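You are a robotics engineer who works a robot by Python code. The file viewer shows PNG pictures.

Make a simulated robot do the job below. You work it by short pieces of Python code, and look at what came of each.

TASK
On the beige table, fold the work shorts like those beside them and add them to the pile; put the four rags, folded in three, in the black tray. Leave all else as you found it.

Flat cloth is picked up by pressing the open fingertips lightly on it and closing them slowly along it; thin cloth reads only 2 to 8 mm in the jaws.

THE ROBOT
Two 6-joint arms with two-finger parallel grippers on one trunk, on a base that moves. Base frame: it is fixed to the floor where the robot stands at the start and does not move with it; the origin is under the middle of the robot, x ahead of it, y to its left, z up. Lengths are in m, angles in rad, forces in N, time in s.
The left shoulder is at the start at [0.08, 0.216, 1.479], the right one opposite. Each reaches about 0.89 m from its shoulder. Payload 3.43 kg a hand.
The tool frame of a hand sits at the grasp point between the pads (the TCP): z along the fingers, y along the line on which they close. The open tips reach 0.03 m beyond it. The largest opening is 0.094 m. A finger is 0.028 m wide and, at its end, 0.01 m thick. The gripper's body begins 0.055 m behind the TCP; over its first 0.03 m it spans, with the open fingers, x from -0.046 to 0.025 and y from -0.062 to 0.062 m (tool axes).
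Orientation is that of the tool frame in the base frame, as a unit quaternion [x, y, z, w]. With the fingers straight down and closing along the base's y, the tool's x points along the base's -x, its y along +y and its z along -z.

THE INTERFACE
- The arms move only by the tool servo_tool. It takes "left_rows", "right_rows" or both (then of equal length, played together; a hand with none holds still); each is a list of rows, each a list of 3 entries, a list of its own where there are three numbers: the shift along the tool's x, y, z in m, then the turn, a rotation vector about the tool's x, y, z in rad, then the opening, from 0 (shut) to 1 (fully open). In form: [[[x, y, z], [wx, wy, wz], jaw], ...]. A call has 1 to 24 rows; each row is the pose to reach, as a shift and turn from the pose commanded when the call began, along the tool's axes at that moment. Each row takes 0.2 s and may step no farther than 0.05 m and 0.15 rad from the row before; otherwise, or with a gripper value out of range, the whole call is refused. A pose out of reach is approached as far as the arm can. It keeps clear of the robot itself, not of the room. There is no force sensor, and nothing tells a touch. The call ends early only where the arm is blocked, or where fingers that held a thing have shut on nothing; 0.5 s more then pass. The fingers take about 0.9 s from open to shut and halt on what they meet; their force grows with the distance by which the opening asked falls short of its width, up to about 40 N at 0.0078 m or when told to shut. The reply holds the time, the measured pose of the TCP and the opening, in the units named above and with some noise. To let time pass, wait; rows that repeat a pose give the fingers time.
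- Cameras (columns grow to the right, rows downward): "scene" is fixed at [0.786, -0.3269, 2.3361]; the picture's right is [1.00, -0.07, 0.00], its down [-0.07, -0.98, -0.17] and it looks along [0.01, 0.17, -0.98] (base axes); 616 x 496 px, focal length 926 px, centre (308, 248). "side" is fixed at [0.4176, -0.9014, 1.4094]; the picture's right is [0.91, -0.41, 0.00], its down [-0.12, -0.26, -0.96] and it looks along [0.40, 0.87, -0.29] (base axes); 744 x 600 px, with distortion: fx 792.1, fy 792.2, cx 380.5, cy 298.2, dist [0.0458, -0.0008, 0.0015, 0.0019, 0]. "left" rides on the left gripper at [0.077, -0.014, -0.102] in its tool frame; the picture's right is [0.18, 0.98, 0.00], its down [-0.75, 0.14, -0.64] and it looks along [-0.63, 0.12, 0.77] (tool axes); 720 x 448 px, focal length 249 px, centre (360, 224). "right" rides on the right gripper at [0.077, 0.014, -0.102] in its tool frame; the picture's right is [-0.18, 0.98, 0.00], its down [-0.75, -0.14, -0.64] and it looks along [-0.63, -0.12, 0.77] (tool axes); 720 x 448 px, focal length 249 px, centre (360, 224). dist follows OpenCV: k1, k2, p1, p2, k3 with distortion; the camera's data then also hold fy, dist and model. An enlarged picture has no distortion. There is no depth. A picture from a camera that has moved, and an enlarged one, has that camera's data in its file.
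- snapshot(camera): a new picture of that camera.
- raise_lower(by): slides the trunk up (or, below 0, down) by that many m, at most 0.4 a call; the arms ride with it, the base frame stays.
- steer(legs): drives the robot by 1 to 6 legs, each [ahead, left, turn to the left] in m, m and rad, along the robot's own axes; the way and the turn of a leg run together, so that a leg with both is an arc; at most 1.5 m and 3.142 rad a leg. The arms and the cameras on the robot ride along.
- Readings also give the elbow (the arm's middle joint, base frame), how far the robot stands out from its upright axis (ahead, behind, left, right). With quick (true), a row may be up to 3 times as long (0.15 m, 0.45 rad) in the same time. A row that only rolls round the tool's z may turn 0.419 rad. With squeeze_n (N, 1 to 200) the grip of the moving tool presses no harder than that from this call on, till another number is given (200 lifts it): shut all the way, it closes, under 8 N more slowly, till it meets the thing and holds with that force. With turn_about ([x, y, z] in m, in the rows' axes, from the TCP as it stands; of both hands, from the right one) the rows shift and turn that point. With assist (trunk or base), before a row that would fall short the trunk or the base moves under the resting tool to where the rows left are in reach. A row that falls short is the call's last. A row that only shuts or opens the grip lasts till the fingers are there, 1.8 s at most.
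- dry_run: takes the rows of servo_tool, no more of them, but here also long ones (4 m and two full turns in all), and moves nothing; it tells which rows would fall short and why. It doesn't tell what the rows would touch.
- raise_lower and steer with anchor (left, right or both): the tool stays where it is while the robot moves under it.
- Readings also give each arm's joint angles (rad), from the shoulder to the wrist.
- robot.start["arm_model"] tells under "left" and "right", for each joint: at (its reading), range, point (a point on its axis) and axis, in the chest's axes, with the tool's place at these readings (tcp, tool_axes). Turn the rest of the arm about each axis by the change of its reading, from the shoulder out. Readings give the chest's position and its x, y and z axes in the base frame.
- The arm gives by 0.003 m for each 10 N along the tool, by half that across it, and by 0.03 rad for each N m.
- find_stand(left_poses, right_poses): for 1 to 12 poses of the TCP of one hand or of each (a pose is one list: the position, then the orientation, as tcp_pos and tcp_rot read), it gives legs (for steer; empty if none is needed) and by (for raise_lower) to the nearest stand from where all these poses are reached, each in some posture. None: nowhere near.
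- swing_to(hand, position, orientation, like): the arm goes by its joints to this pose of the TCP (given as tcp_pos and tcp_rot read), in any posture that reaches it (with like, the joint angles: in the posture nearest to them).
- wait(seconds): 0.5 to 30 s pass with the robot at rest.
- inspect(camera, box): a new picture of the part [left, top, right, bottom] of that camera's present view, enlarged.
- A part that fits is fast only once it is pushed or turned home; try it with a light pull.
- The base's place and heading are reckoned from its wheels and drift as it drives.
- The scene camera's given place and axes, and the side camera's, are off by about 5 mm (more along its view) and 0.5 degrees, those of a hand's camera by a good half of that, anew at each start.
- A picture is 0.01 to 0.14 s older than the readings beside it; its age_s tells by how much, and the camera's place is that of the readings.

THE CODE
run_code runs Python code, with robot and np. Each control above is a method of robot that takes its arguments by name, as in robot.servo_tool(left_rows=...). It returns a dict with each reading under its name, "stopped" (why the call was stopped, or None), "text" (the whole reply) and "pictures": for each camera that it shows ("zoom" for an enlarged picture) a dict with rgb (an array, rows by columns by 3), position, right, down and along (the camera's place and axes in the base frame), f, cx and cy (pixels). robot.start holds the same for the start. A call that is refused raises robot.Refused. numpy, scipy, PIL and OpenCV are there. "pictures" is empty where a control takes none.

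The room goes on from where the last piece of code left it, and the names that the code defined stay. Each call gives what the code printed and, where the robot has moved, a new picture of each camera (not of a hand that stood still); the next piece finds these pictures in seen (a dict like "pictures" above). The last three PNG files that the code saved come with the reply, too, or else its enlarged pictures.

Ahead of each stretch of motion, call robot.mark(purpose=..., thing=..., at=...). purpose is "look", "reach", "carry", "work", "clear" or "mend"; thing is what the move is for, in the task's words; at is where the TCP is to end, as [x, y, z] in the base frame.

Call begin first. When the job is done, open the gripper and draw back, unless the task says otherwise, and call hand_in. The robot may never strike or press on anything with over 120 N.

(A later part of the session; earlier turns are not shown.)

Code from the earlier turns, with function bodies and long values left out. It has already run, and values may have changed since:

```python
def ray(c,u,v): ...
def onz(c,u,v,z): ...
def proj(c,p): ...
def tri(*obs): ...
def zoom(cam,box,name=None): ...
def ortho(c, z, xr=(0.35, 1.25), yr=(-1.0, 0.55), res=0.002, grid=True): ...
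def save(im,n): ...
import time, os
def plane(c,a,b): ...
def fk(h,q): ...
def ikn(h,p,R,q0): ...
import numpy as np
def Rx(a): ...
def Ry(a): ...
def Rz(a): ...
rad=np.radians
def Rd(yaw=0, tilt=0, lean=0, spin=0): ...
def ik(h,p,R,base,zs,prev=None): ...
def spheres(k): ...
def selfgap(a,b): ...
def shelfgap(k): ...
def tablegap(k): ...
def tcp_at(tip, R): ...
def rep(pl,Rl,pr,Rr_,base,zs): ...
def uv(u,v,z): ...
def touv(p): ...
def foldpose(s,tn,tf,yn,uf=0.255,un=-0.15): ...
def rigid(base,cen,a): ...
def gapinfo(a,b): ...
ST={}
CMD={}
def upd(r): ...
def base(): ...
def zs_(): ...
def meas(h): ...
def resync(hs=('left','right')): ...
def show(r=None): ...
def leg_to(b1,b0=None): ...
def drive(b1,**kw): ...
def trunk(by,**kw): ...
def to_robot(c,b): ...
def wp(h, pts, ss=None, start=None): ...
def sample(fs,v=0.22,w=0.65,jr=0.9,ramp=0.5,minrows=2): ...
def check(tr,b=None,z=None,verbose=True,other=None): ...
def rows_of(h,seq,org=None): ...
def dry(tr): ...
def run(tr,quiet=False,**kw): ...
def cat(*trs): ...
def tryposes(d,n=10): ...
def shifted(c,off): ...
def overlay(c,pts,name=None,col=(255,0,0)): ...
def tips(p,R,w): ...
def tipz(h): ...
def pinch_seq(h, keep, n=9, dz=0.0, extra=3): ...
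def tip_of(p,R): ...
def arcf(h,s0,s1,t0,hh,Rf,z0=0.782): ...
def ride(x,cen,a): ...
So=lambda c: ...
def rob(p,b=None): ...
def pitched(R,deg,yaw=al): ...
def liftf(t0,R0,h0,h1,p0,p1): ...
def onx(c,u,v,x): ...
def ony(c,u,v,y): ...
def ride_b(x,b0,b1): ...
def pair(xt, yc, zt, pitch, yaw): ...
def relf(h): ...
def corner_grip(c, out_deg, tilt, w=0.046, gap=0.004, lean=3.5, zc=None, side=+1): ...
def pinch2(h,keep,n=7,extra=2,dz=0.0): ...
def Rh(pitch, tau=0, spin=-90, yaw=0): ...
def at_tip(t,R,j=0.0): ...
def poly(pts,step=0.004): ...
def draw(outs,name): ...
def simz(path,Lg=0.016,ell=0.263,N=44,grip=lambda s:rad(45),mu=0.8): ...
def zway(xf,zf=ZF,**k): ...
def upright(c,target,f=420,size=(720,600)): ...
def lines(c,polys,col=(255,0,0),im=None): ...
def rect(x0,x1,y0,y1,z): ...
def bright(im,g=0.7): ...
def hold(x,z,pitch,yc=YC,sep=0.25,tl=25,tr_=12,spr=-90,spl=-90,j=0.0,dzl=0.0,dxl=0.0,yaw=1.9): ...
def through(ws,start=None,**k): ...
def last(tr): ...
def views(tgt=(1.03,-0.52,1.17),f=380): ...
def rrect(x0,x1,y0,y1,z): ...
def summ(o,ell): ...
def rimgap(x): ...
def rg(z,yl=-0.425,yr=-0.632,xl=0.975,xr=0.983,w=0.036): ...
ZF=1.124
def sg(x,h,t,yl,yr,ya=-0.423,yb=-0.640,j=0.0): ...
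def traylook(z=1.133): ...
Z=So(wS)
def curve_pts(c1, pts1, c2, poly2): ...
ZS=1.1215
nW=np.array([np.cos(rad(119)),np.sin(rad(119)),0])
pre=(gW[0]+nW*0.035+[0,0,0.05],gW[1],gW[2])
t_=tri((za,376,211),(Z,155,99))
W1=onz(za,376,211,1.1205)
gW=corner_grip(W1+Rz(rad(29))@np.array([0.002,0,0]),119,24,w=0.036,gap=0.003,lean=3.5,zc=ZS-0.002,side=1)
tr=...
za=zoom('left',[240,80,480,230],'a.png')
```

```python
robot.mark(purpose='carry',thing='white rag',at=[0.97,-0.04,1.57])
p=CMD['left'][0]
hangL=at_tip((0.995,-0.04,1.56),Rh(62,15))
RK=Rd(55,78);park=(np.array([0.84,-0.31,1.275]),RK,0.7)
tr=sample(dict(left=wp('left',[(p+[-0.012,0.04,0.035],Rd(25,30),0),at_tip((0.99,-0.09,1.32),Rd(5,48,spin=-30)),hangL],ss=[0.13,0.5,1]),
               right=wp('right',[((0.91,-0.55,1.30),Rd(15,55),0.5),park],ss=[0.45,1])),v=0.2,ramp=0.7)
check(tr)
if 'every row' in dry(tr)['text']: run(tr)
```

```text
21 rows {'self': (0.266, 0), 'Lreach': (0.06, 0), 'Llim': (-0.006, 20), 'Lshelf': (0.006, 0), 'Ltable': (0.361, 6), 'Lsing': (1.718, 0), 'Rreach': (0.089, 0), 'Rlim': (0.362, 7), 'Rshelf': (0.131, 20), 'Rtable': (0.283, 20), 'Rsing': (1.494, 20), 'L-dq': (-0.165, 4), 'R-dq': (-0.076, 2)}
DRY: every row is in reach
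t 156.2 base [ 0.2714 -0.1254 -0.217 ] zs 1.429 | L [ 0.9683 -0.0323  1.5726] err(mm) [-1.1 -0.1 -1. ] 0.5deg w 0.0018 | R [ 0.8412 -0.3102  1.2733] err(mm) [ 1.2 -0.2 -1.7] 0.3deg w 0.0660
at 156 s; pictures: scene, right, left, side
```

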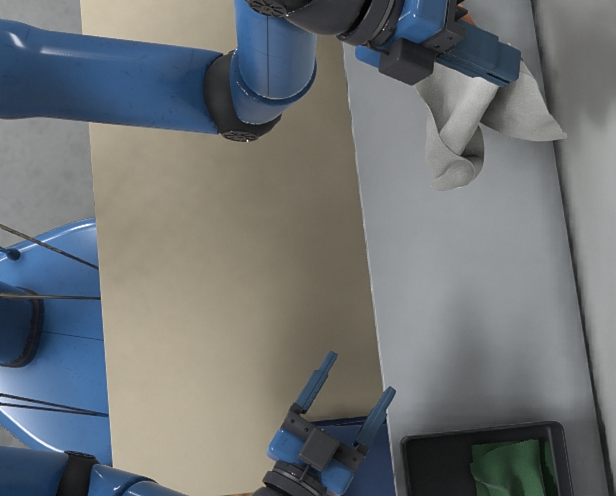

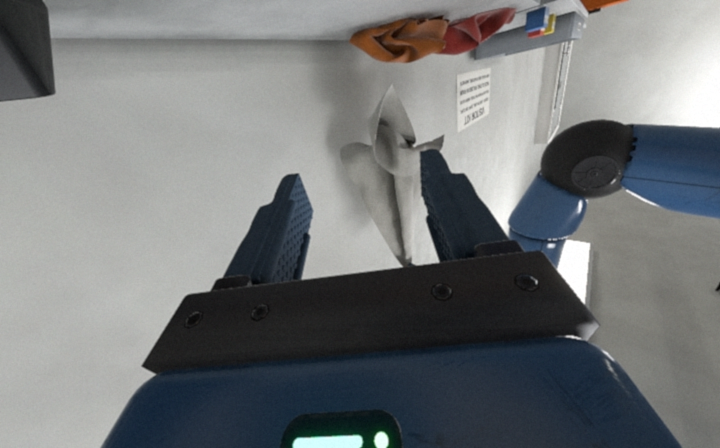

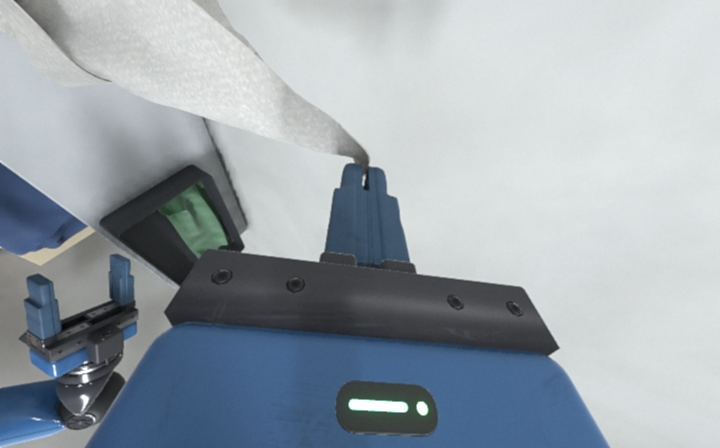

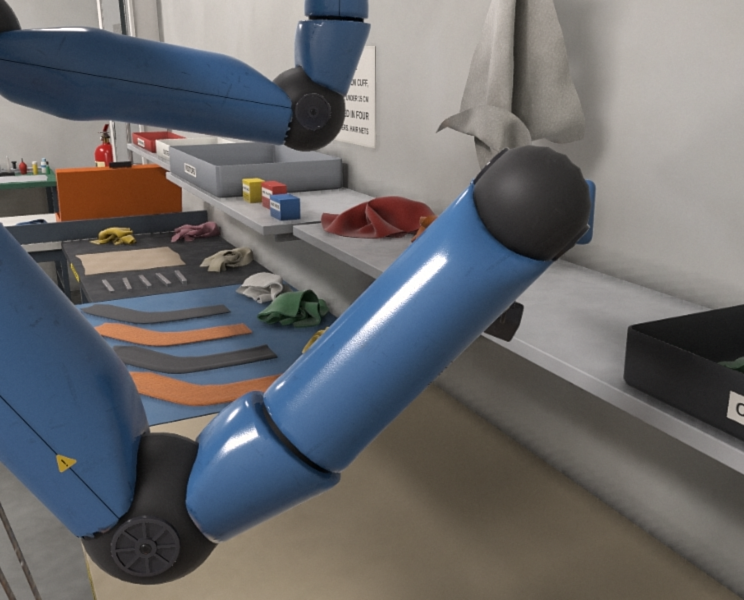

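```python
time.sleep(2)
hD=zoom('side',[410,0,620,170],'a.png');hS=zoom('scene',[400,50,580,195],'b.png');hR=zoom('right',[290,70,490,280]);save(np.ascontiguousarray(hR['rgb'][::-1,::-1]),'c.png')
```

```text
at 160 s; pictures: a.png, b.png, c.png
```

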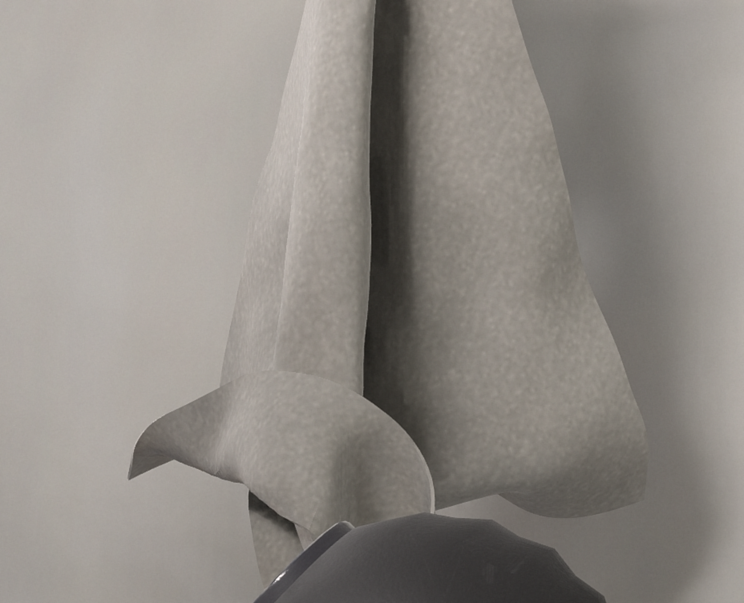

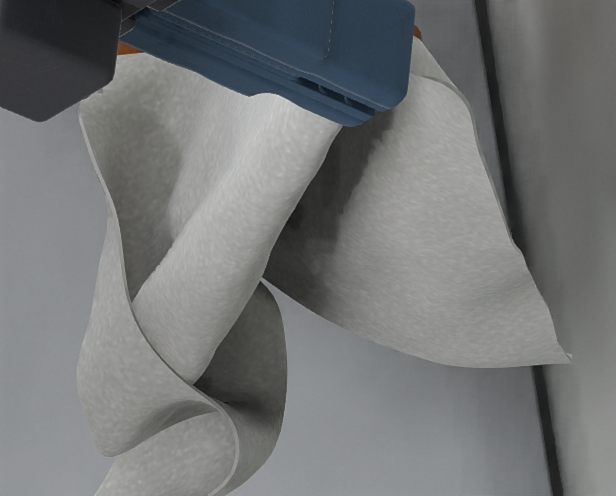

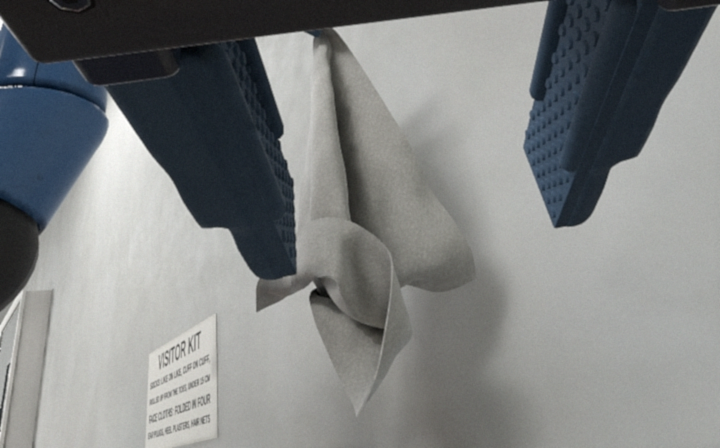

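```python
hL=zoom('left',[0,0,380,236],'a.png');hD2=zoom('side',[520,85,610,160],'b.png');hS2=zoom('scene',[495,50,585,150],'c.png')
print('tip',tri((So(hS),571,358),(So(hD),646,470)),'left corner',tri((So(hD),128,478),(hR,720-257,448-310)))
print('bottom',tri((So(hS),95,496),(hR,720-360,448-415)))
```

```text
tip (array([ 1.1073, -0.0629,  1.3171]), [0.0006, 0.0006]) left corner (array([0.9483, 0.0466, 1.3097]), [0.0036, 0.0036])
bottom (array([ 0.9588, -0.0753,  1.2175]), [0.0016, 0.0016])
at 161 s; pictures: a.png, b.png, c.png
```

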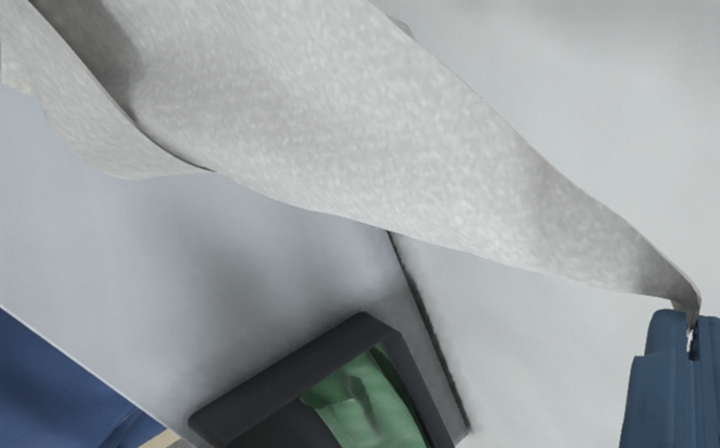

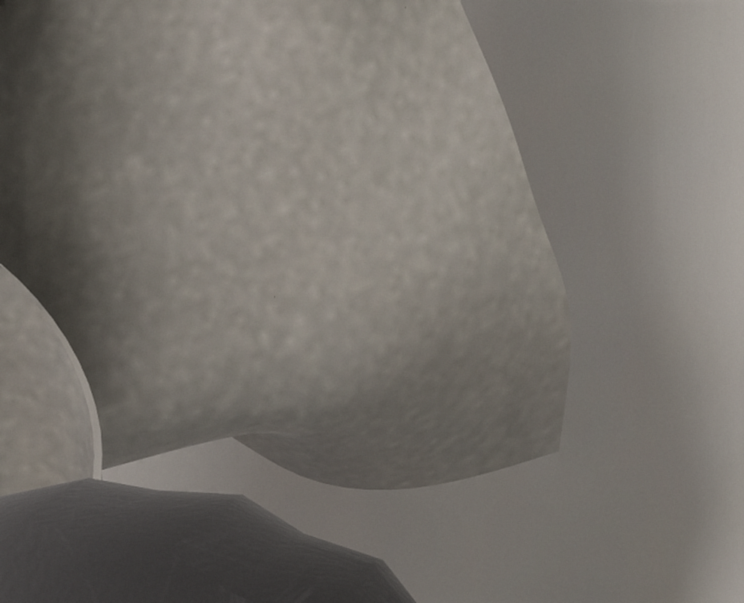

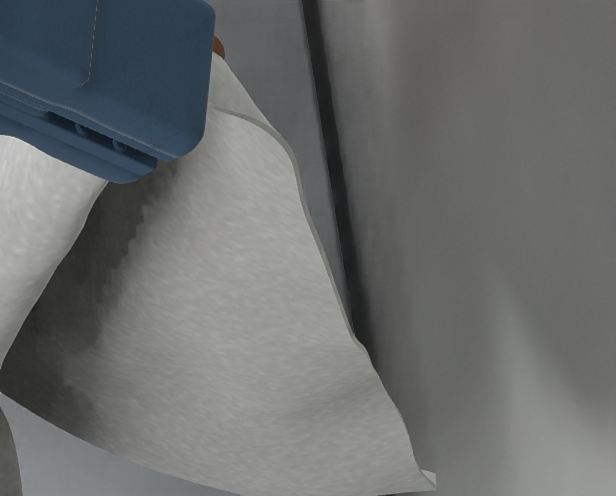

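```python
robot.mark(purpose='carry',thing='white rag',at=[1.0,-0.13,1.57])
def f(x):
    R=Rh(62-4*np.sin(np.pi*x)*0,15,-90+180*x);return at_tip((0.995+0.03*x,-0.04-0.10*x,1.56),R)
tr=sample(dict(left=f),w=0.7,ramp=0.8);check(tr)
print([np.round(ik('left',*x[:2],base(),zs_())['q'],2) for x in tr['left'][::6]])
for spl in (90,):
  for x,z,pt in ((1.10,0.085,62),(1.03,0.05,39),(1.09,0.29,62)):
    w=hold(x,ZF+z,pt,tl=22,tr_=16,spl=spl,spr=90);print([(np.round(ik(h,*w[h][:2],base(),zs_())['q'],1),round(rimgap(w[h]),3)) for h in w])
dry(tr)
```

```text
27 rows {'self': (0.213, 26), 'Lreach': (0.172, 26), 'Llim': (-0.005, 0), 'Lshelf': (0.2, 0), 'Ltable': (0.515, 0), 'Lsing': (1.854, 26), 'L-dq': (-0.135, 22)}
[array([ 0.1 ,  1.25,  1.86,  0.17, -2.01, -1.41]), array([ 0.05,  1.25,  1.83,  0.12, -1.98, -0.74]), array([-0.01,  1.26,  1.78,  0.07, -1.94,  0.06]), array([-0.06,  1.27,  1.73,  0.01, -1.9 ,  0.87]), array([-0.11,  1.28,  1.68, -0.03, -1.86,  1.63])]
[(array([-0.5,  1. ,  0.8, -0.4, -0.7,  2.2]), 0.011), (array([ 0.2,  1.1,  0.7,  0.2, -0.7, -1.9]), 0.02)]
[(array([-0.5,  1. ,  1. , -0.1, -1.2,  2.2]), 0.014), (array([ 0.2,  1. ,  0.9,  0. , -1.2, -1.9]), 0.023)]
[(array([-0.5,  1.3,  0.9, -0.3, -1.1,  2. ]), 0.214), (array([ 0.2,  1.3,  0.9,  0.1, -1.1, -1.8]), 0.224)]
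DRY: every row is in reach
at 161 s; pictures: scene, side
```

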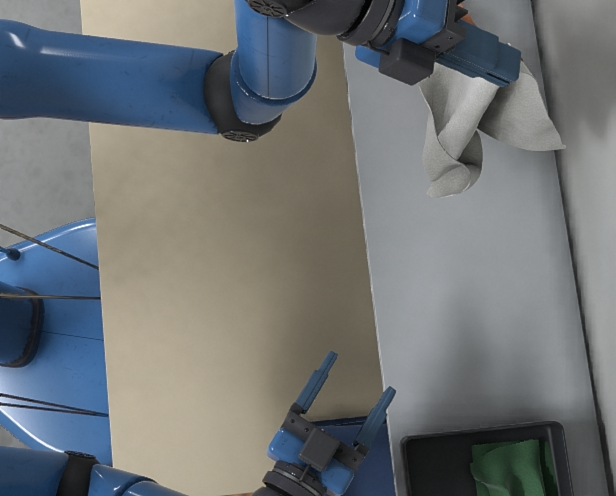

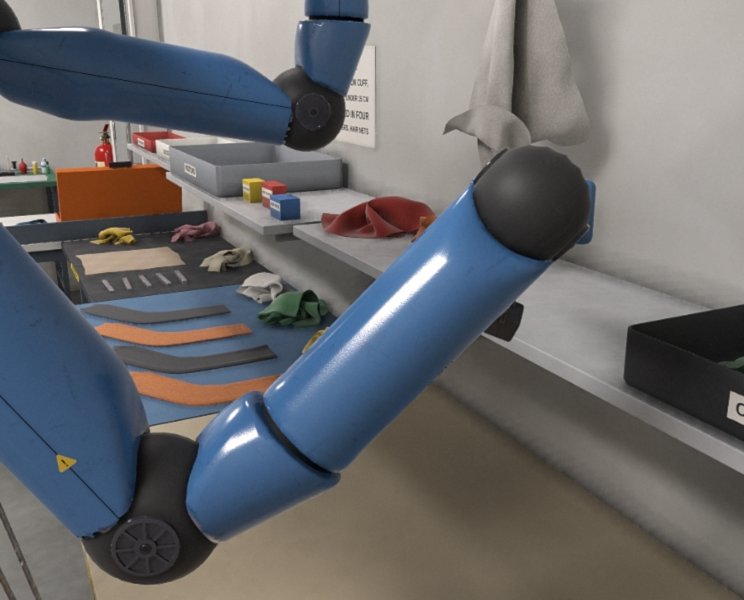

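```python
robot.mark(purpose="work",thing="white rag",at=[float(v) for v in last(tr)['left'][0]] if isinstance(last(tr),dict) else [1.0,-0.14,1.57])
print(type(tr), CMD['left'][0], CMD['left'][2])
r=run(tr)
print(meas('left'))
```

```text
<class 'dict'> [ 0.9694 -0.0322  1.5736] 0.0
t 167.2 base [ 0.2714 -0.1253 -0.217 ] zs 1.429 | L [ 0.9988 -0.1319  1.5723] err(mm) [-0.6  0.3 -1.3] 0.2deg w 0.0018 | R [ 0.8412 -0.3101  1.2734] err(mm) [ 1.2 -0.1 -1.6] 0.3deg w 0.0660
(array([ 0.9988, -0.1319,  1.5723]), array([[-0.2247, -0.4701,  0.8535],
       [-0.9666, -0.0035, -0.2564],
       [ 0.1235, -0.8826, -0.4536]]))
at 167 s; pictures: scene, left, side
```

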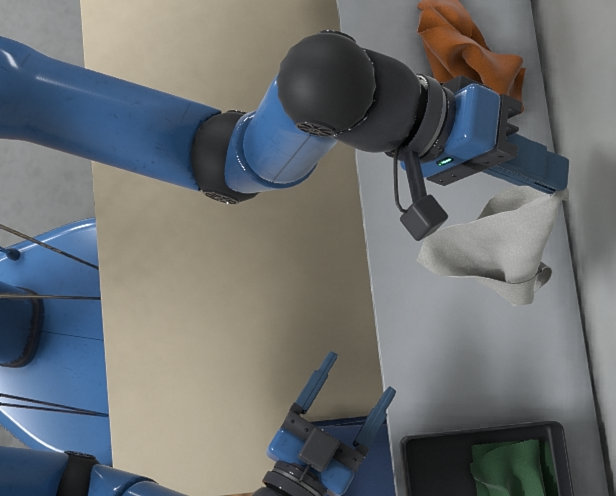

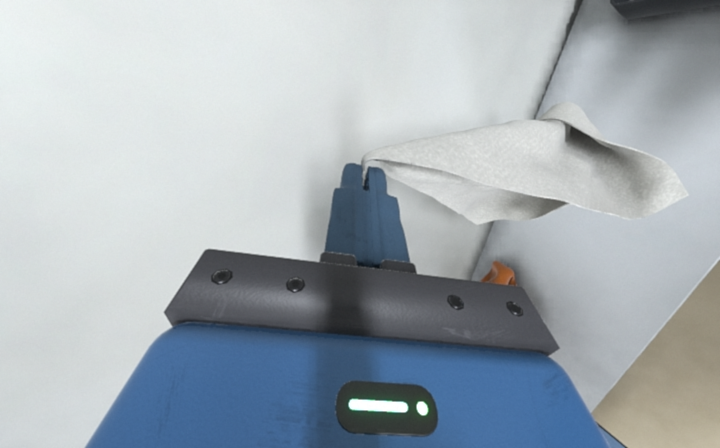

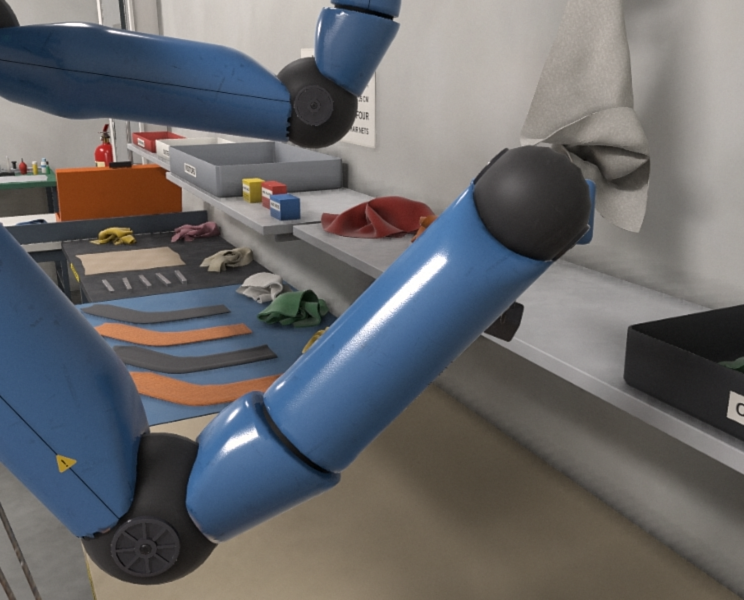

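```python
import inspect as _i
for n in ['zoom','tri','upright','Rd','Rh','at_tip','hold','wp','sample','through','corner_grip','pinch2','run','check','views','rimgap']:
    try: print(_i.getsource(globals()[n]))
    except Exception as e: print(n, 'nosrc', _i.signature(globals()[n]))
pr=robot.snapshot(camera='right')['pictures']['right']
from PIL import Image
Image.fromarray(pr['rgb']).save('r.png')
```

```text
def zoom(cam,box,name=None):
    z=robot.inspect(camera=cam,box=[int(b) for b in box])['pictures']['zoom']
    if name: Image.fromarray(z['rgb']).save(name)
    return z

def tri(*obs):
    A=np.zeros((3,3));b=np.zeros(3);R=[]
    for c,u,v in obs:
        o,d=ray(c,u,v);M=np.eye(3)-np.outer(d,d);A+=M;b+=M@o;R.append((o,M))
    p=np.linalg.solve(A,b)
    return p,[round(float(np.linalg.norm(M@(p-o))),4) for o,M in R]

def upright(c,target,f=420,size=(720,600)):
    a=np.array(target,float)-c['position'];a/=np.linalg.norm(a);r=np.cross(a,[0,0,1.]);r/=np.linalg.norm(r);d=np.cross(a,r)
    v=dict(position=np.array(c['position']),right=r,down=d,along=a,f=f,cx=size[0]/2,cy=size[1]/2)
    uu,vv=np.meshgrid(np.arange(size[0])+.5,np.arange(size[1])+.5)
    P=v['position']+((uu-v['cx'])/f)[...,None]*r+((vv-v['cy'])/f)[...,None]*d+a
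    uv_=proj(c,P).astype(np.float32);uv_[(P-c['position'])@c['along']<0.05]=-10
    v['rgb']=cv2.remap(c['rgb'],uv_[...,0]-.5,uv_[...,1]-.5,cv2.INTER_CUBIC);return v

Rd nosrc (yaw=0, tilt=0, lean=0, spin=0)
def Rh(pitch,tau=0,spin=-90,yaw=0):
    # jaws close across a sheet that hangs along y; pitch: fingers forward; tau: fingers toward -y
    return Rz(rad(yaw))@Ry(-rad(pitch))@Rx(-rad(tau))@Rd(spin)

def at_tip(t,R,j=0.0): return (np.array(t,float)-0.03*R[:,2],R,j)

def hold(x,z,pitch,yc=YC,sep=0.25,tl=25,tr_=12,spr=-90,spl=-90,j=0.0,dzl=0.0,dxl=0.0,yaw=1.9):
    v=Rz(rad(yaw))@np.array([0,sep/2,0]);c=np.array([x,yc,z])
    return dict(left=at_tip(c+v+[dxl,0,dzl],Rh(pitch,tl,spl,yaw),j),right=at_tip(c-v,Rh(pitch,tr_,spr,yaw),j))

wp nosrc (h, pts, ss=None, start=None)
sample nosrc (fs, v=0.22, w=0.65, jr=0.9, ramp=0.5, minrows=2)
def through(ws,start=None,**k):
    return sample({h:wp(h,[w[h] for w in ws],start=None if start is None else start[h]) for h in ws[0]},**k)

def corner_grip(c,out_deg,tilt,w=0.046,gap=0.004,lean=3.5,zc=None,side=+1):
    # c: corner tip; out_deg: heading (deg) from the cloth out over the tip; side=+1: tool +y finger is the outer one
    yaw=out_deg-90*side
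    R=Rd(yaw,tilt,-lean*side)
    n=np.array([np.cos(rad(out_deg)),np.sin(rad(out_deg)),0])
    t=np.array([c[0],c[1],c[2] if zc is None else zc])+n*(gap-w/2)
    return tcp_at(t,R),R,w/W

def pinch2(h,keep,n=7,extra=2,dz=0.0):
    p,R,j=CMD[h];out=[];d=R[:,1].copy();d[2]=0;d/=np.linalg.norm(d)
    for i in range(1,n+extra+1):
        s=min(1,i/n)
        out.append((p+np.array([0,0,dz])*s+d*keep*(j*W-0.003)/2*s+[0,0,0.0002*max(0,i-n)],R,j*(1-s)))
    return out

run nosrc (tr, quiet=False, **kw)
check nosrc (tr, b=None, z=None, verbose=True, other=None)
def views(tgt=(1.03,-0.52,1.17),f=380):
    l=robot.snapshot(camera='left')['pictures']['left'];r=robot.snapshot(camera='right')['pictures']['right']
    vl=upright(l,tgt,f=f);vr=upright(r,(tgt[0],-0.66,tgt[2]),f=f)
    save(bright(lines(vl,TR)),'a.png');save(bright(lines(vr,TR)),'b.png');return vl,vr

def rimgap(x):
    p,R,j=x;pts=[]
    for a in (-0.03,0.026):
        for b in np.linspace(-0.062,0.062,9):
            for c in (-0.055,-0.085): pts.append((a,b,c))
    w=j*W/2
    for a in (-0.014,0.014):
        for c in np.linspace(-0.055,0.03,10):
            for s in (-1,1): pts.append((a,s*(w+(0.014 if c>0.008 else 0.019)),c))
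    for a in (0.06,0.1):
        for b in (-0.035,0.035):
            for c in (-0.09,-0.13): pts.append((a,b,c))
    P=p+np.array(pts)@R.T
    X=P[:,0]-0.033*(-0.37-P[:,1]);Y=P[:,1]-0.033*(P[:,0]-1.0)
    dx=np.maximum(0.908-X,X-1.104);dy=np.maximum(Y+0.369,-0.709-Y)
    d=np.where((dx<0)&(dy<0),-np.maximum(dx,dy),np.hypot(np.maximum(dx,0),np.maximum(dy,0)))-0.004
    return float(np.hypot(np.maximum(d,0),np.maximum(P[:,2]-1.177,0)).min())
at 170 s; pictures: r.png
```

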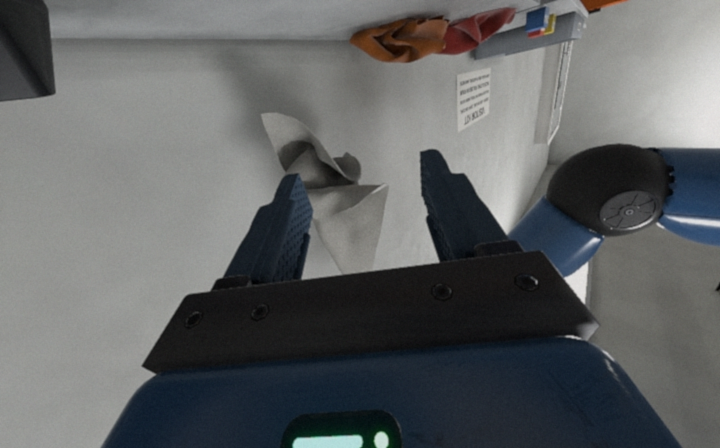

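```python
zr=zoom('right',[230,90,430,280],'a.png')
zl=zoom('left',[350,80,710,260],'b.png')
zs=zoom('scene',[400,150,600,330],'c.png')
print(zr['rgb'].shape,zl['rgb'].shape,zs['rgb'].shape)
```

```text
(448, 720, 3) (448, 720, 3) (496, 616, 3)
at 171 s; pictures: a.png, b.png, c.png
```

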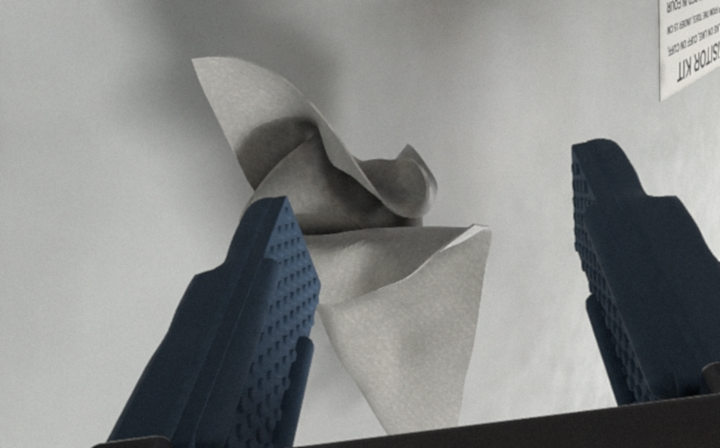

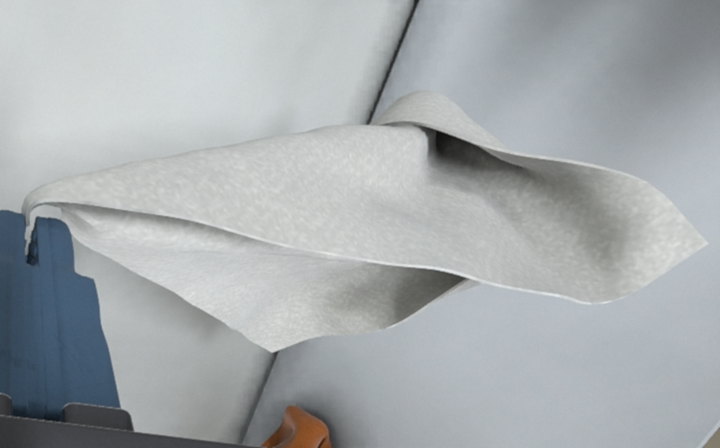

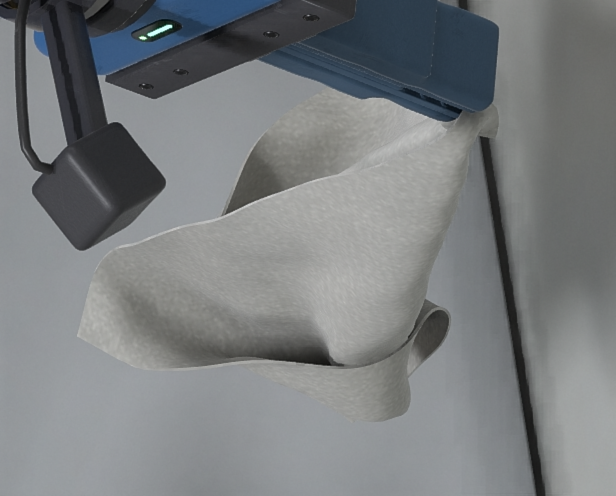

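```python
zso=So(zs)
print(tri((zr,490,230),(zl,708,243),(zso,78,336)))
print(tri((zr,490,230),(zl,708,243)))
print(tri((zl,708,243),(zso,78,336)))
zsd=So(zoom('side',[490,0,730,240],'a.png'))
zr2=zoom('right',[310,150,410,260],'b.png')
```

```text
(array([ 0.9223, -0.1806,  1.317 ]), [0.0068, 0.0034, 0.0052])
(array([ 0.9219, -0.1772,  1.3184]), [0.0045, 0.0045])
(array([ 0.9288, -0.1799,  1.2805]), [0.0005, 0.0005])
at 171 s; pictures: a.png, b.png
```

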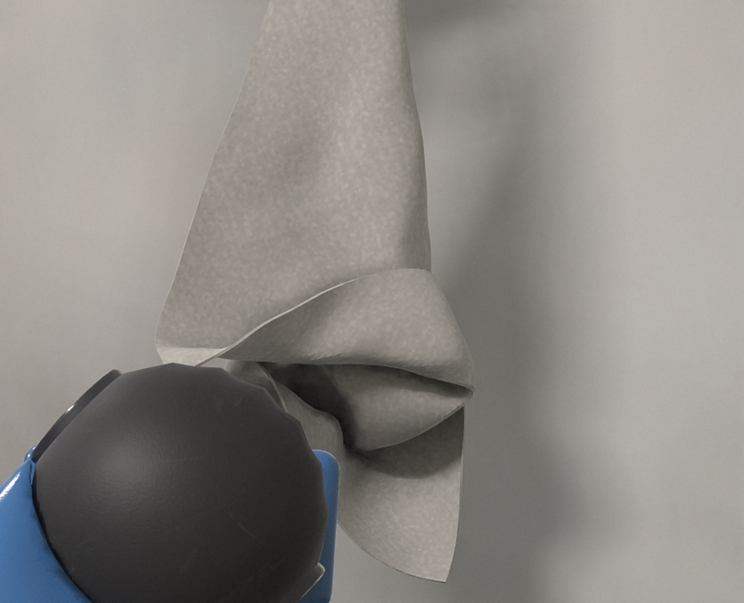

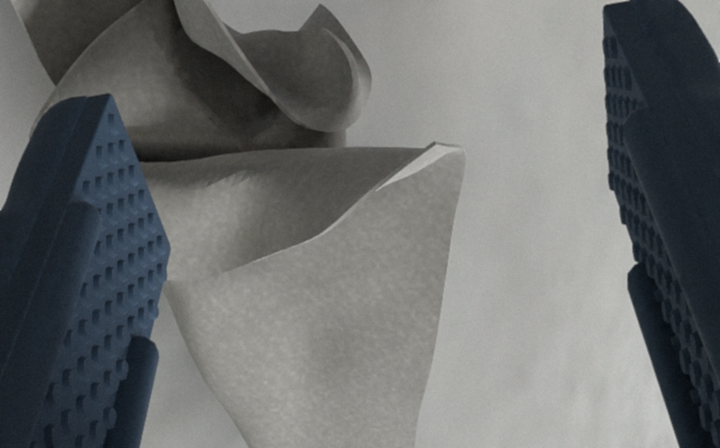

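```python
print('tip',tri((zr2,436,143),(zl,708,243),(zso,78,336)), tri((zr2,436,143),(zl,708,243)))
print('bend',tri((zr2,464,152),(zl,606,303),(zso,100,258),(zsd,157,343)))
np.set_printoptions(precision=4,suppress=True)
# edge A (to the left fingers)
print(curve_pts(zl,[(690,258),(660,280),(635,296),(606,303),(540,292),(470,278),(380,263),(290,248),(200,224)],zr2,[(436,143),(455,146),(464,152),(458,210),(445,290),(430,365),(415,447)]))
# edge B (cuff)
print(curve_pts(zso,[(100,350),(140,367),(200,366),(260,360),(330,364),(380,358),(405,340)],zr2,[(436,143),(405,167),(375,190),(345,215),(320,237),(250,262),(195,281),(166,281)]))
print(curve_pts(zl,[(690,222),(660,192),(635,176),(580,166),(520,155),(480,146),(440,130)],zr2,[(436,143),(405,167),(375,190),(345,215),(320,237),(250,262),(195,281),(166,281)]))
print(tip_of(*meas('left')) if True else '')
```

```text
tip (array([ 0.9245, -0.1815,  1.313 ]), [0.0024, 0.0022, 0.0032]) (array([ 0.9249, -0.1791,  1.3141]), [0.0012, 0.0012])
bend (array([ 0.9362, -0.1529,  1.3269]), [0.0029, 0.0032, 0.0029, 0.0025])
[[ 0.927  -0.1733  1.3163  0.    ]
 [ 0.9296 -0.1633  1.321   0.    ]
 [ 0.9321 -0.1555  1.3256  0.    ]
 [ 0.9377 -0.1501  1.327   0.    ]
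 [ 0.9486 -0.1522  1.377   0.    ]
 [ 0.9607 -0.1537  1.4115  0.0001]
 [ 0.9742 -0.1546  1.4511  0.    ]
 [ 0.9911 -0.1465  1.466   0.0076]
 [ 1.0091 -0.1397  1.4836  0.0175]]
[[ 0.9323 -0.1919  1.3202  0.0001]
 [ 0.9463 -0.2014  1.3308  0.0001]
 [ 0.9681 -0.2039  1.3413  0.0001]
 [ 0.9903 -0.2045  1.35    0.0001]
 [ 1.0156 -0.2087  1.357   0.0002]
 [ 1.0319 -0.2057  1.3624  0.0035]
 [ 1.0409 -0.1998  1.3671  0.0039]]
[[ 0.9328 -0.1857  1.3202  0.    ]
 [ 0.9438 -0.1939  1.3282  0.    ]
 [ 0.9515 -0.1977  1.3341  0.0001]
 [ 0.9662 -0.198   1.3418  0.    ]
 [ 0.9838 -0.1985  1.3487  0.0001]
 [ 0.9968 -0.1993  1.3536  0.    ]
 [ 1.012  -0.2031  1.3587  0.0001]]
[ 1.027  -0.1284  1.557 ]
at 171 s; pictures: none, as the robot has not moved
```

```python
for u,v in [(200,359),(250,361),(320,362),(400,370)]:
    print(ony(zsd,u,v,-0.18) )
for u,v in [(400,147),(330,147),(250,152)]:
    print(ony(zr2,u,v,-0.178))
print(ST['left_elbow'] if 'left_elbow' in ST else [k for k in ST.keys()])
Rg=Rh(88,0,90)
print(Rg)
pre=at_tip((0.897,-0.177,1.319),Rg,0.5)
tr=through([dict(right=pre)],v=0.2,w=0.7,ramp=0.6)
check(tr);print(dry(tr))
```

```text
[ 0.943  -0.18    1.3212]
[ 0.9693 -0.18    1.3193]
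[ 1.0073 -0.18    1.3172]
[ 1.0527 -0.18    1.3117]
[ 0.9372 -0.178   1.3162]
[ 0.9641 -0.178   1.318 ]
[ 0.9996 -0.178   1.3221]
[0.73, -0.047, 1.362]
[[-0.     -0.0349  0.9994]
 [-1.      0.      0.    ]
 [-0.     -0.9994 -0.0349]]
16 rows {'self': (0.029, 15), 'Rreach': (0.235, 0), 'Rlim': (0.374, 8), 'Rshelf': (0.132, 0), 'Rtable': (0.271, 13), 'Rsing': (0.993, 15), 'R-dq': (-0.135, 9)}
DRY: every row is in reach
{'stopped': None, 'text': 'every row is in reach', 'every row is in reach': '', 'pictures': {}}
at 171 s; pictures: scene, side
```

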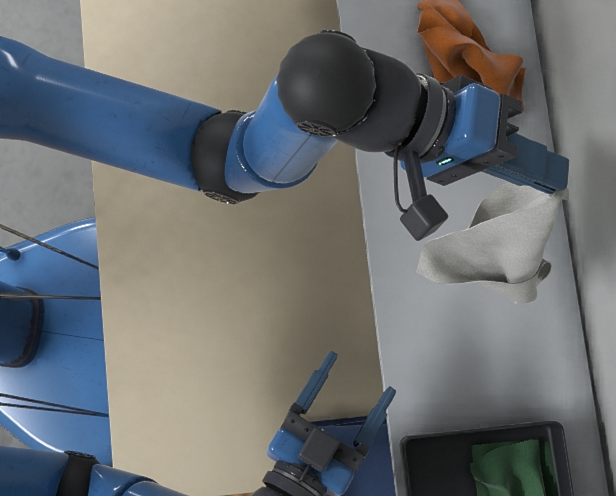

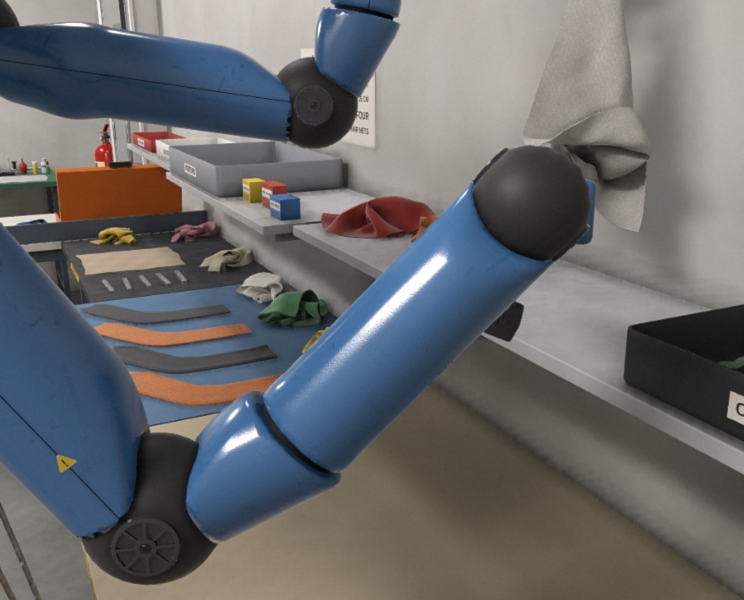

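```python
Rg=Rh(88,-8,90)
g_tip=np.array([0.946,-0.1755,1.318])
pre=at_tip(g_tip-0.05*Rg[:,2]*[1,1,0],Rg,0.5)
tr=through([dict(right=pre)],v=0.2,w=0.7,ramp=0.6)
check(tr)
robot.mark(purpose="reach",thing="white rag",at=[float(v) for v in at_tip(g_tip,Rg)[0]])
r=run(tr)
```

```text
15 rows {'self': (0.051, 14), 'Rreach': (0.234, 0), 'Rlim': (0.381, 9), 'Rshelf': (0.131, 0), 'Rtable': (0.267, 14), 'Rsing': (0.949, 14), 'R-dq': (-0.122, 8)}
t 174.4 base [ 0.2714 -0.1254 -0.217 ] zs 1.429 | L [ 0.9989 -0.1317  1.5723] err(mm) [-0.5  0.5 -1.3] 0.3deg w 0.0018 | R [ 0.8679 -0.1859  1.3172] err(mm) [ 1.1  0.7 -1.8] 0.2deg w 0.0480
at 174 s; pictures: scene, right, side
```

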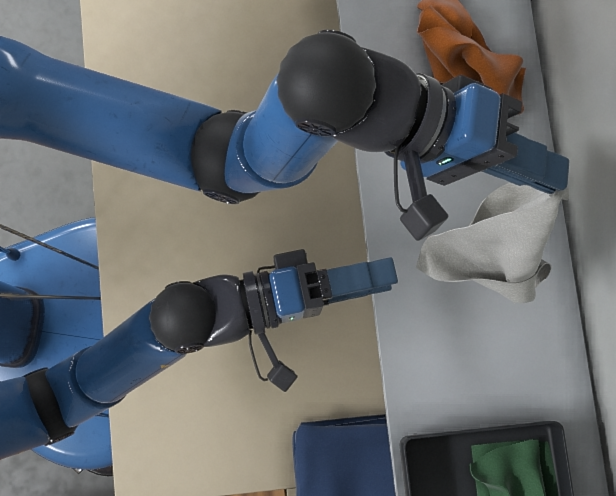

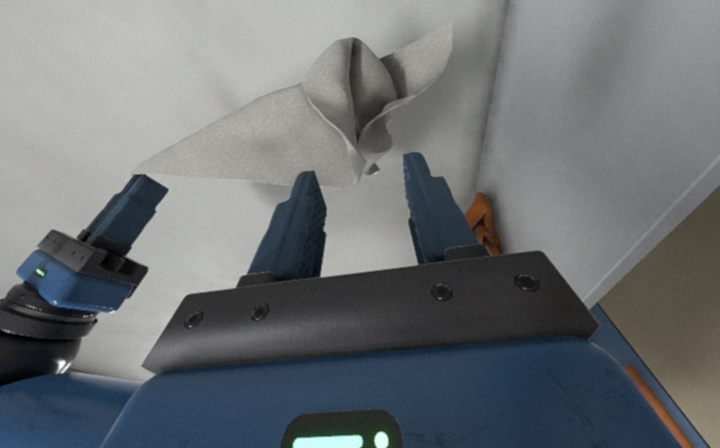

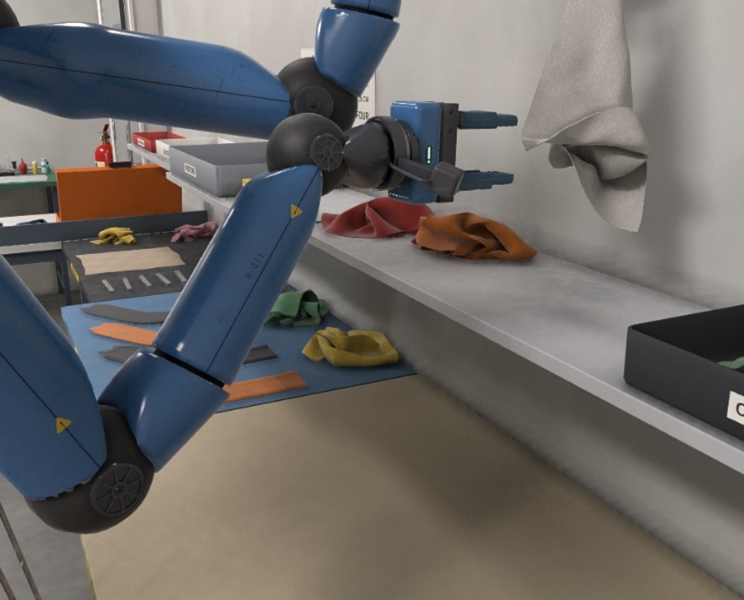

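```python
zr=zoom('right',[290,100,440,220],'a.png')
zl=zoom('left',[600,140,720,240],'b.png')
zsd=So(zoom('side',[470,80,600,200],'c.png'))
for c in (zr,zl,zsd): print(proj(c,np.array([[0.9245,-0.180,1.313],g_tip])))
```

```text
[[352.9198 224.2177]
 [325.4695 188.0888]]
[[662.5913 177.4494]
 [461.8081 163.9808]]
[[325.2421 360.5281]
 [397.5331 330.5569]]
at 174 s; pictures: a.png, b.png, c.png
```

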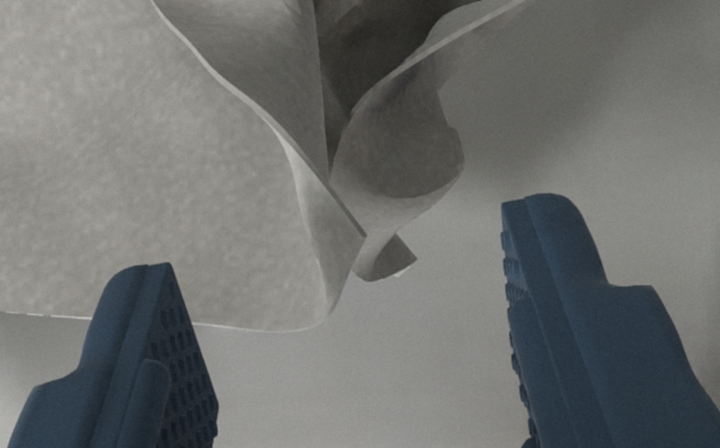

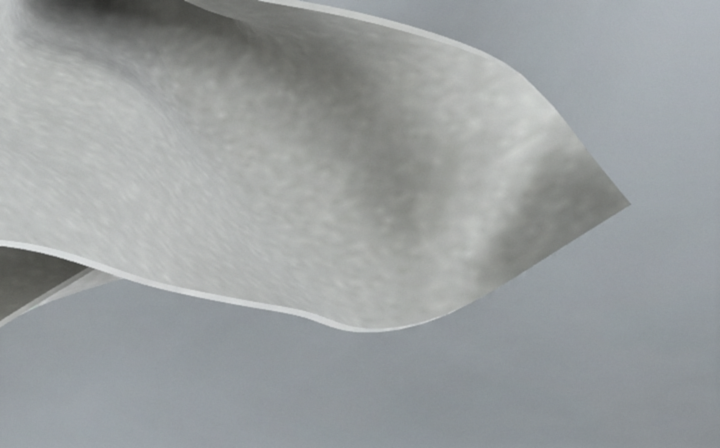

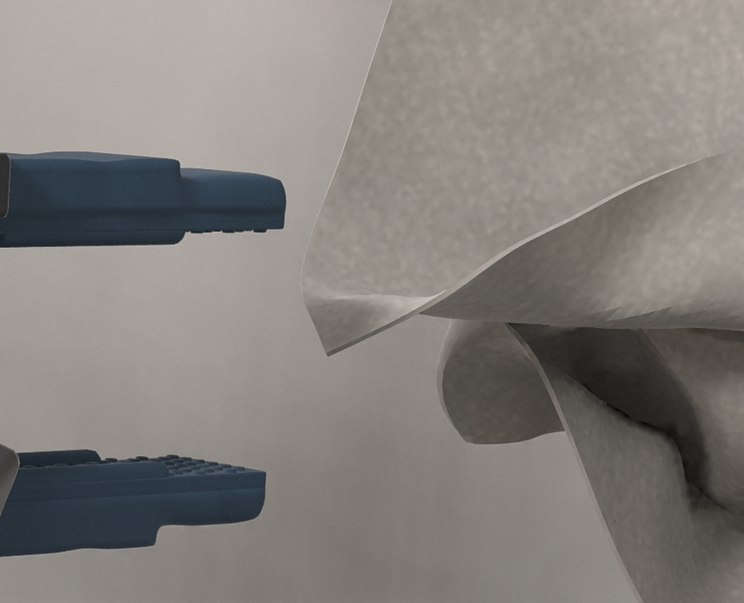

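```python
p,e=tri((zr,366,237),(zl,631,204),(zsd,328,355));print(p,e)
p2,e=tri((zr,366,237),(zl,631,204));print(p2,e)
print(tri((zr,322,322),(zl,440,318)))
```

```text
[ 0.9267 -0.1754  1.3124] [0.0012, 0.0012, 0.0018]
[ 0.9259 -0.1752  1.3111] [0.0005, 0.0005]
(array([ 0.9355, -0.1497,  1.3242]), [0.0003, 0.0003])
at 174 s; pictures: none, as the robot has not moved
```

```python
g_tip=np.array([0.947,-0.1725,1.319])
tr=through([dict(right=at_tip(g_tip,Rg,0.42))],v=0.1,ramp=0.4)
p_,R_,_=at_tip(g_tip,Rg)
tr=cat(tr,dict(right=[(p_,R_,j) for j in (0.3,0.18,0.06,0,0,0)]))
check(tr)
r=run(tr)
zr=zoom('right',[290,100,440,220],'a.png')
```

```text
11 rows {'self': (0.052, 10), 'Rreach': (0.235, 10), 'Rlim': (0.469, 0), 'Rshelf': (0.14, 4), 'Rtable': (0.268, 0), 'Rsing': (0.872, 10), 'R-dq': (-0.053, 2)}
t 182.1 base [ 0.2714 -0.1254 -0.217 ] zs 1.429 | L [ 0.9989 -0.1318  1.5721] err(mm) [-0.5  0.4 -1.5] 0.3deg w 0.0018 | R [ 0.9189 -0.177   1.3186] err(mm) [ 1.6 -0.3 -1.4] 0.2deg w 0.0021
at 182 s; pictures: scene, right, side, a.png
```

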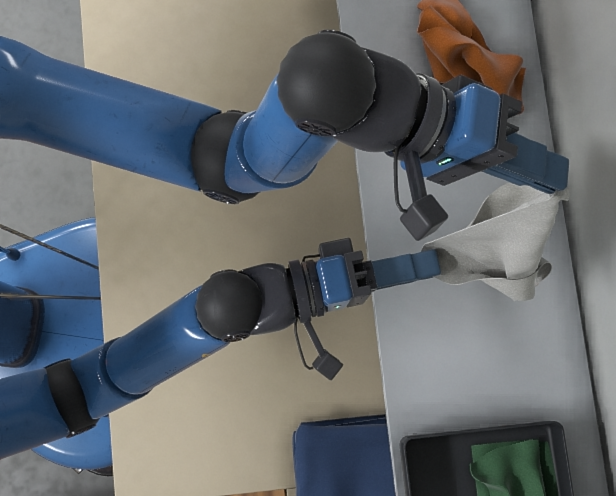

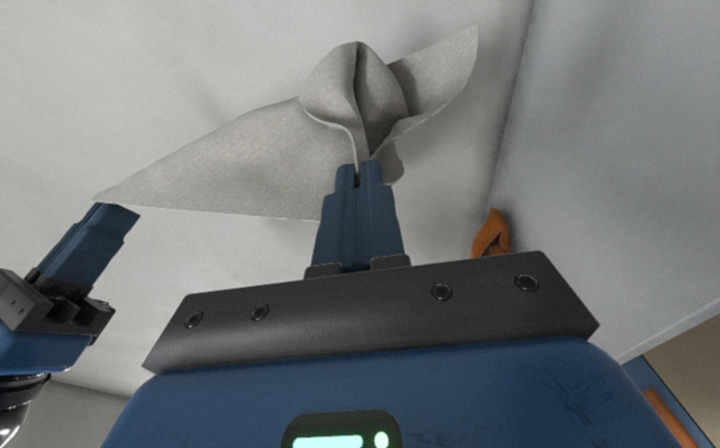

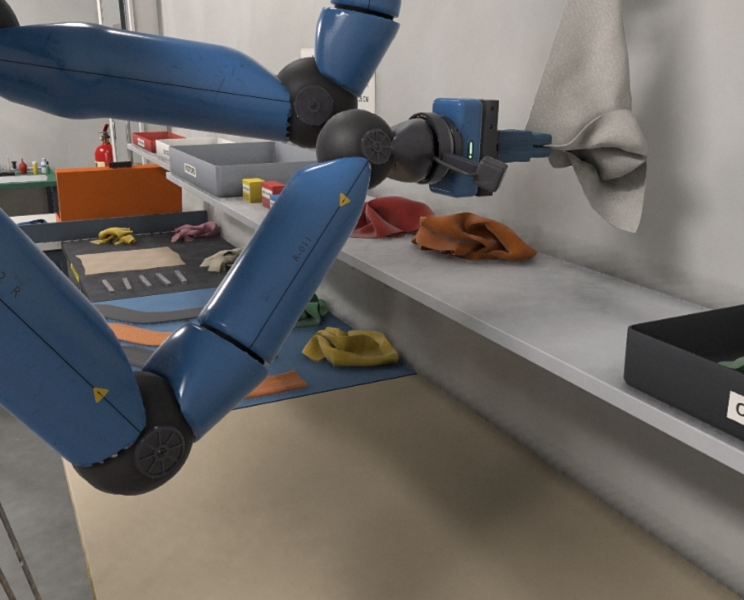

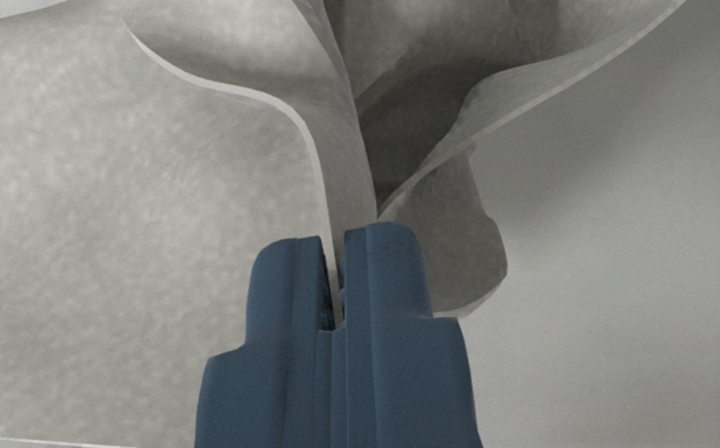

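```python
from scipy.spatial.transform import Rotation as Rot, Slerp
def slerpR(R0,R1,s): return Rot.from_rotvec(s*Rot.from_matrix(R1@R0.T).as_rotvec()).as_matrix()@R0
def sm(x): x=min(1,max(0,x)); return x*x*(3-2*x)
def spread(goal,sfrac=0.75,dmid=None,lift=0.0,**k):
    L0=tip_of(*CMD['left'][:2]);R0=tip_of(*CMD['right'][:2])
    L1=tip_of(*goal['left'][:2]);R1=tip_of(*goal['right'][:2])
    u0=R0-L0;d0=np.linalg.norm(u0);u0/=d0;u1=R1-L1;d1=np.linalg.norm(u1);u1/=d1
    om=np.arccos(np.clip(u0@u1,-1,1))
    RL0,RR0=CMD['left'][1].copy(),CMD['right'][1].copy()
    def Lt(x): return L0+(L1-L0)*np.array([x,x*x*0.5+x*0.5,x*x])+[0,0,lift*np.sin(np.pi*x)]
    def g(x): y=min(1,x/sfrac);return 1-(1-y)**1.6
    def Rt(x):
        s=g(x);u=(np.sin((1-s)*om)*u0+np.sin(s*om)*u1)/np.sin(om)
        d=d0+(d1-d0)*x
        if dmid: d-=dmid*np.sin(np.pi*x)
        return Lt(x)+u*d
    fl=lambda x: at_tip(Lt(x),slerpR(RL0,goal['left'][1],x),0)
    fr=lambda x: at_tip(Rt(x),slerpR(RR0,goal['right'][1],g(x)),0)
    return sample(dict(left=fl,right=fr),**k)
goal=hold(1.06,1.50,62,sep=0.255,tl=21,tr_=16,spl=90,spr=90)
tr=spread(goal,dmid=0.008,v=0.2,w=0.6,ramp=0.7)
check(tr);print(dry(tr)['text'])
for a,b in zip(tr['left'],tr['right']): print(tip_of(*a[:2]),tip_of(*b[:2]))
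```

```text
18 rows {'self': (0.065, 0), 'Lreach': (0.052, 17), 'Llim': (0.153, 0), 'Lshelf': (0.216, 0), 'Ltable': (0.525, 0), 'Lsing': (1.295, 17), 'Rreach': (0.046, 17), 'Rlim': (0.507, 10), 'Rshelf': (0.142, 0), 'Rtable': (0.286, 0), 'Rsing': (0.89, 0), 'L-dq': (-0.102, 14), 'R-dq': (-0.146, 12)}
DRY: every row is in reach
every row is in reach
[ 1.0305 -0.1193  1.5566] [ 0.948  -0.1813  1.3202]
[ 1.0312 -0.1222  1.5565] [ 0.9504 -0.1995  1.3241]
[ 1.0324 -0.127   1.5563] [ 0.9547 -0.2275  1.3316]
[ 1.0338 -0.1338  1.5558] [ 0.9612 -0.2617  1.3437]
[ 1.0354 -0.1414  1.5551] [ 0.9687 -0.2946  1.3587]
[ 1.037  -0.1499  1.554 ] [ 0.9773 -0.3259  1.3759]
[ 1.0387 -0.1595  1.5526] [ 0.9867 -0.3555  1.3953]
[ 1.0405 -0.1704  1.5508] [ 0.9968 -0.3835  1.4162]
[ 1.0424 -0.1831  1.5484] [ 1.0078 -0.4101  1.4384]
[ 1.0446 -0.198   1.5454] [ 1.0193 -0.4358  1.4613]
[ 1.047  -0.2159  1.5415] [ 1.0314 -0.4613  1.484 ]
[ 1.0497 -0.2383  1.5361] [ 1.0438 -0.4881  1.5051]
[ 1.0529 -0.2674  1.5288] [ 1.0553 -0.5189  1.5207]
[ 1.0564 -0.3019  1.5196] [ 1.062  -0.5546  1.5205]
[ 1.0595 -0.3355  1.5102] [ 1.065  -0.5902  1.5112]
[ 1.0618 -0.3621  1.5025] [ 1.0673 -0.6184  1.5035]
[ 1.0632 -0.3789  1.4975] [ 1.0687 -0.6364  1.4985]
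[ 1.0638 -0.3862  1.4953] [ 1.0693 -0.644   1.4964]
at 182 s; pictures: scene, side
```

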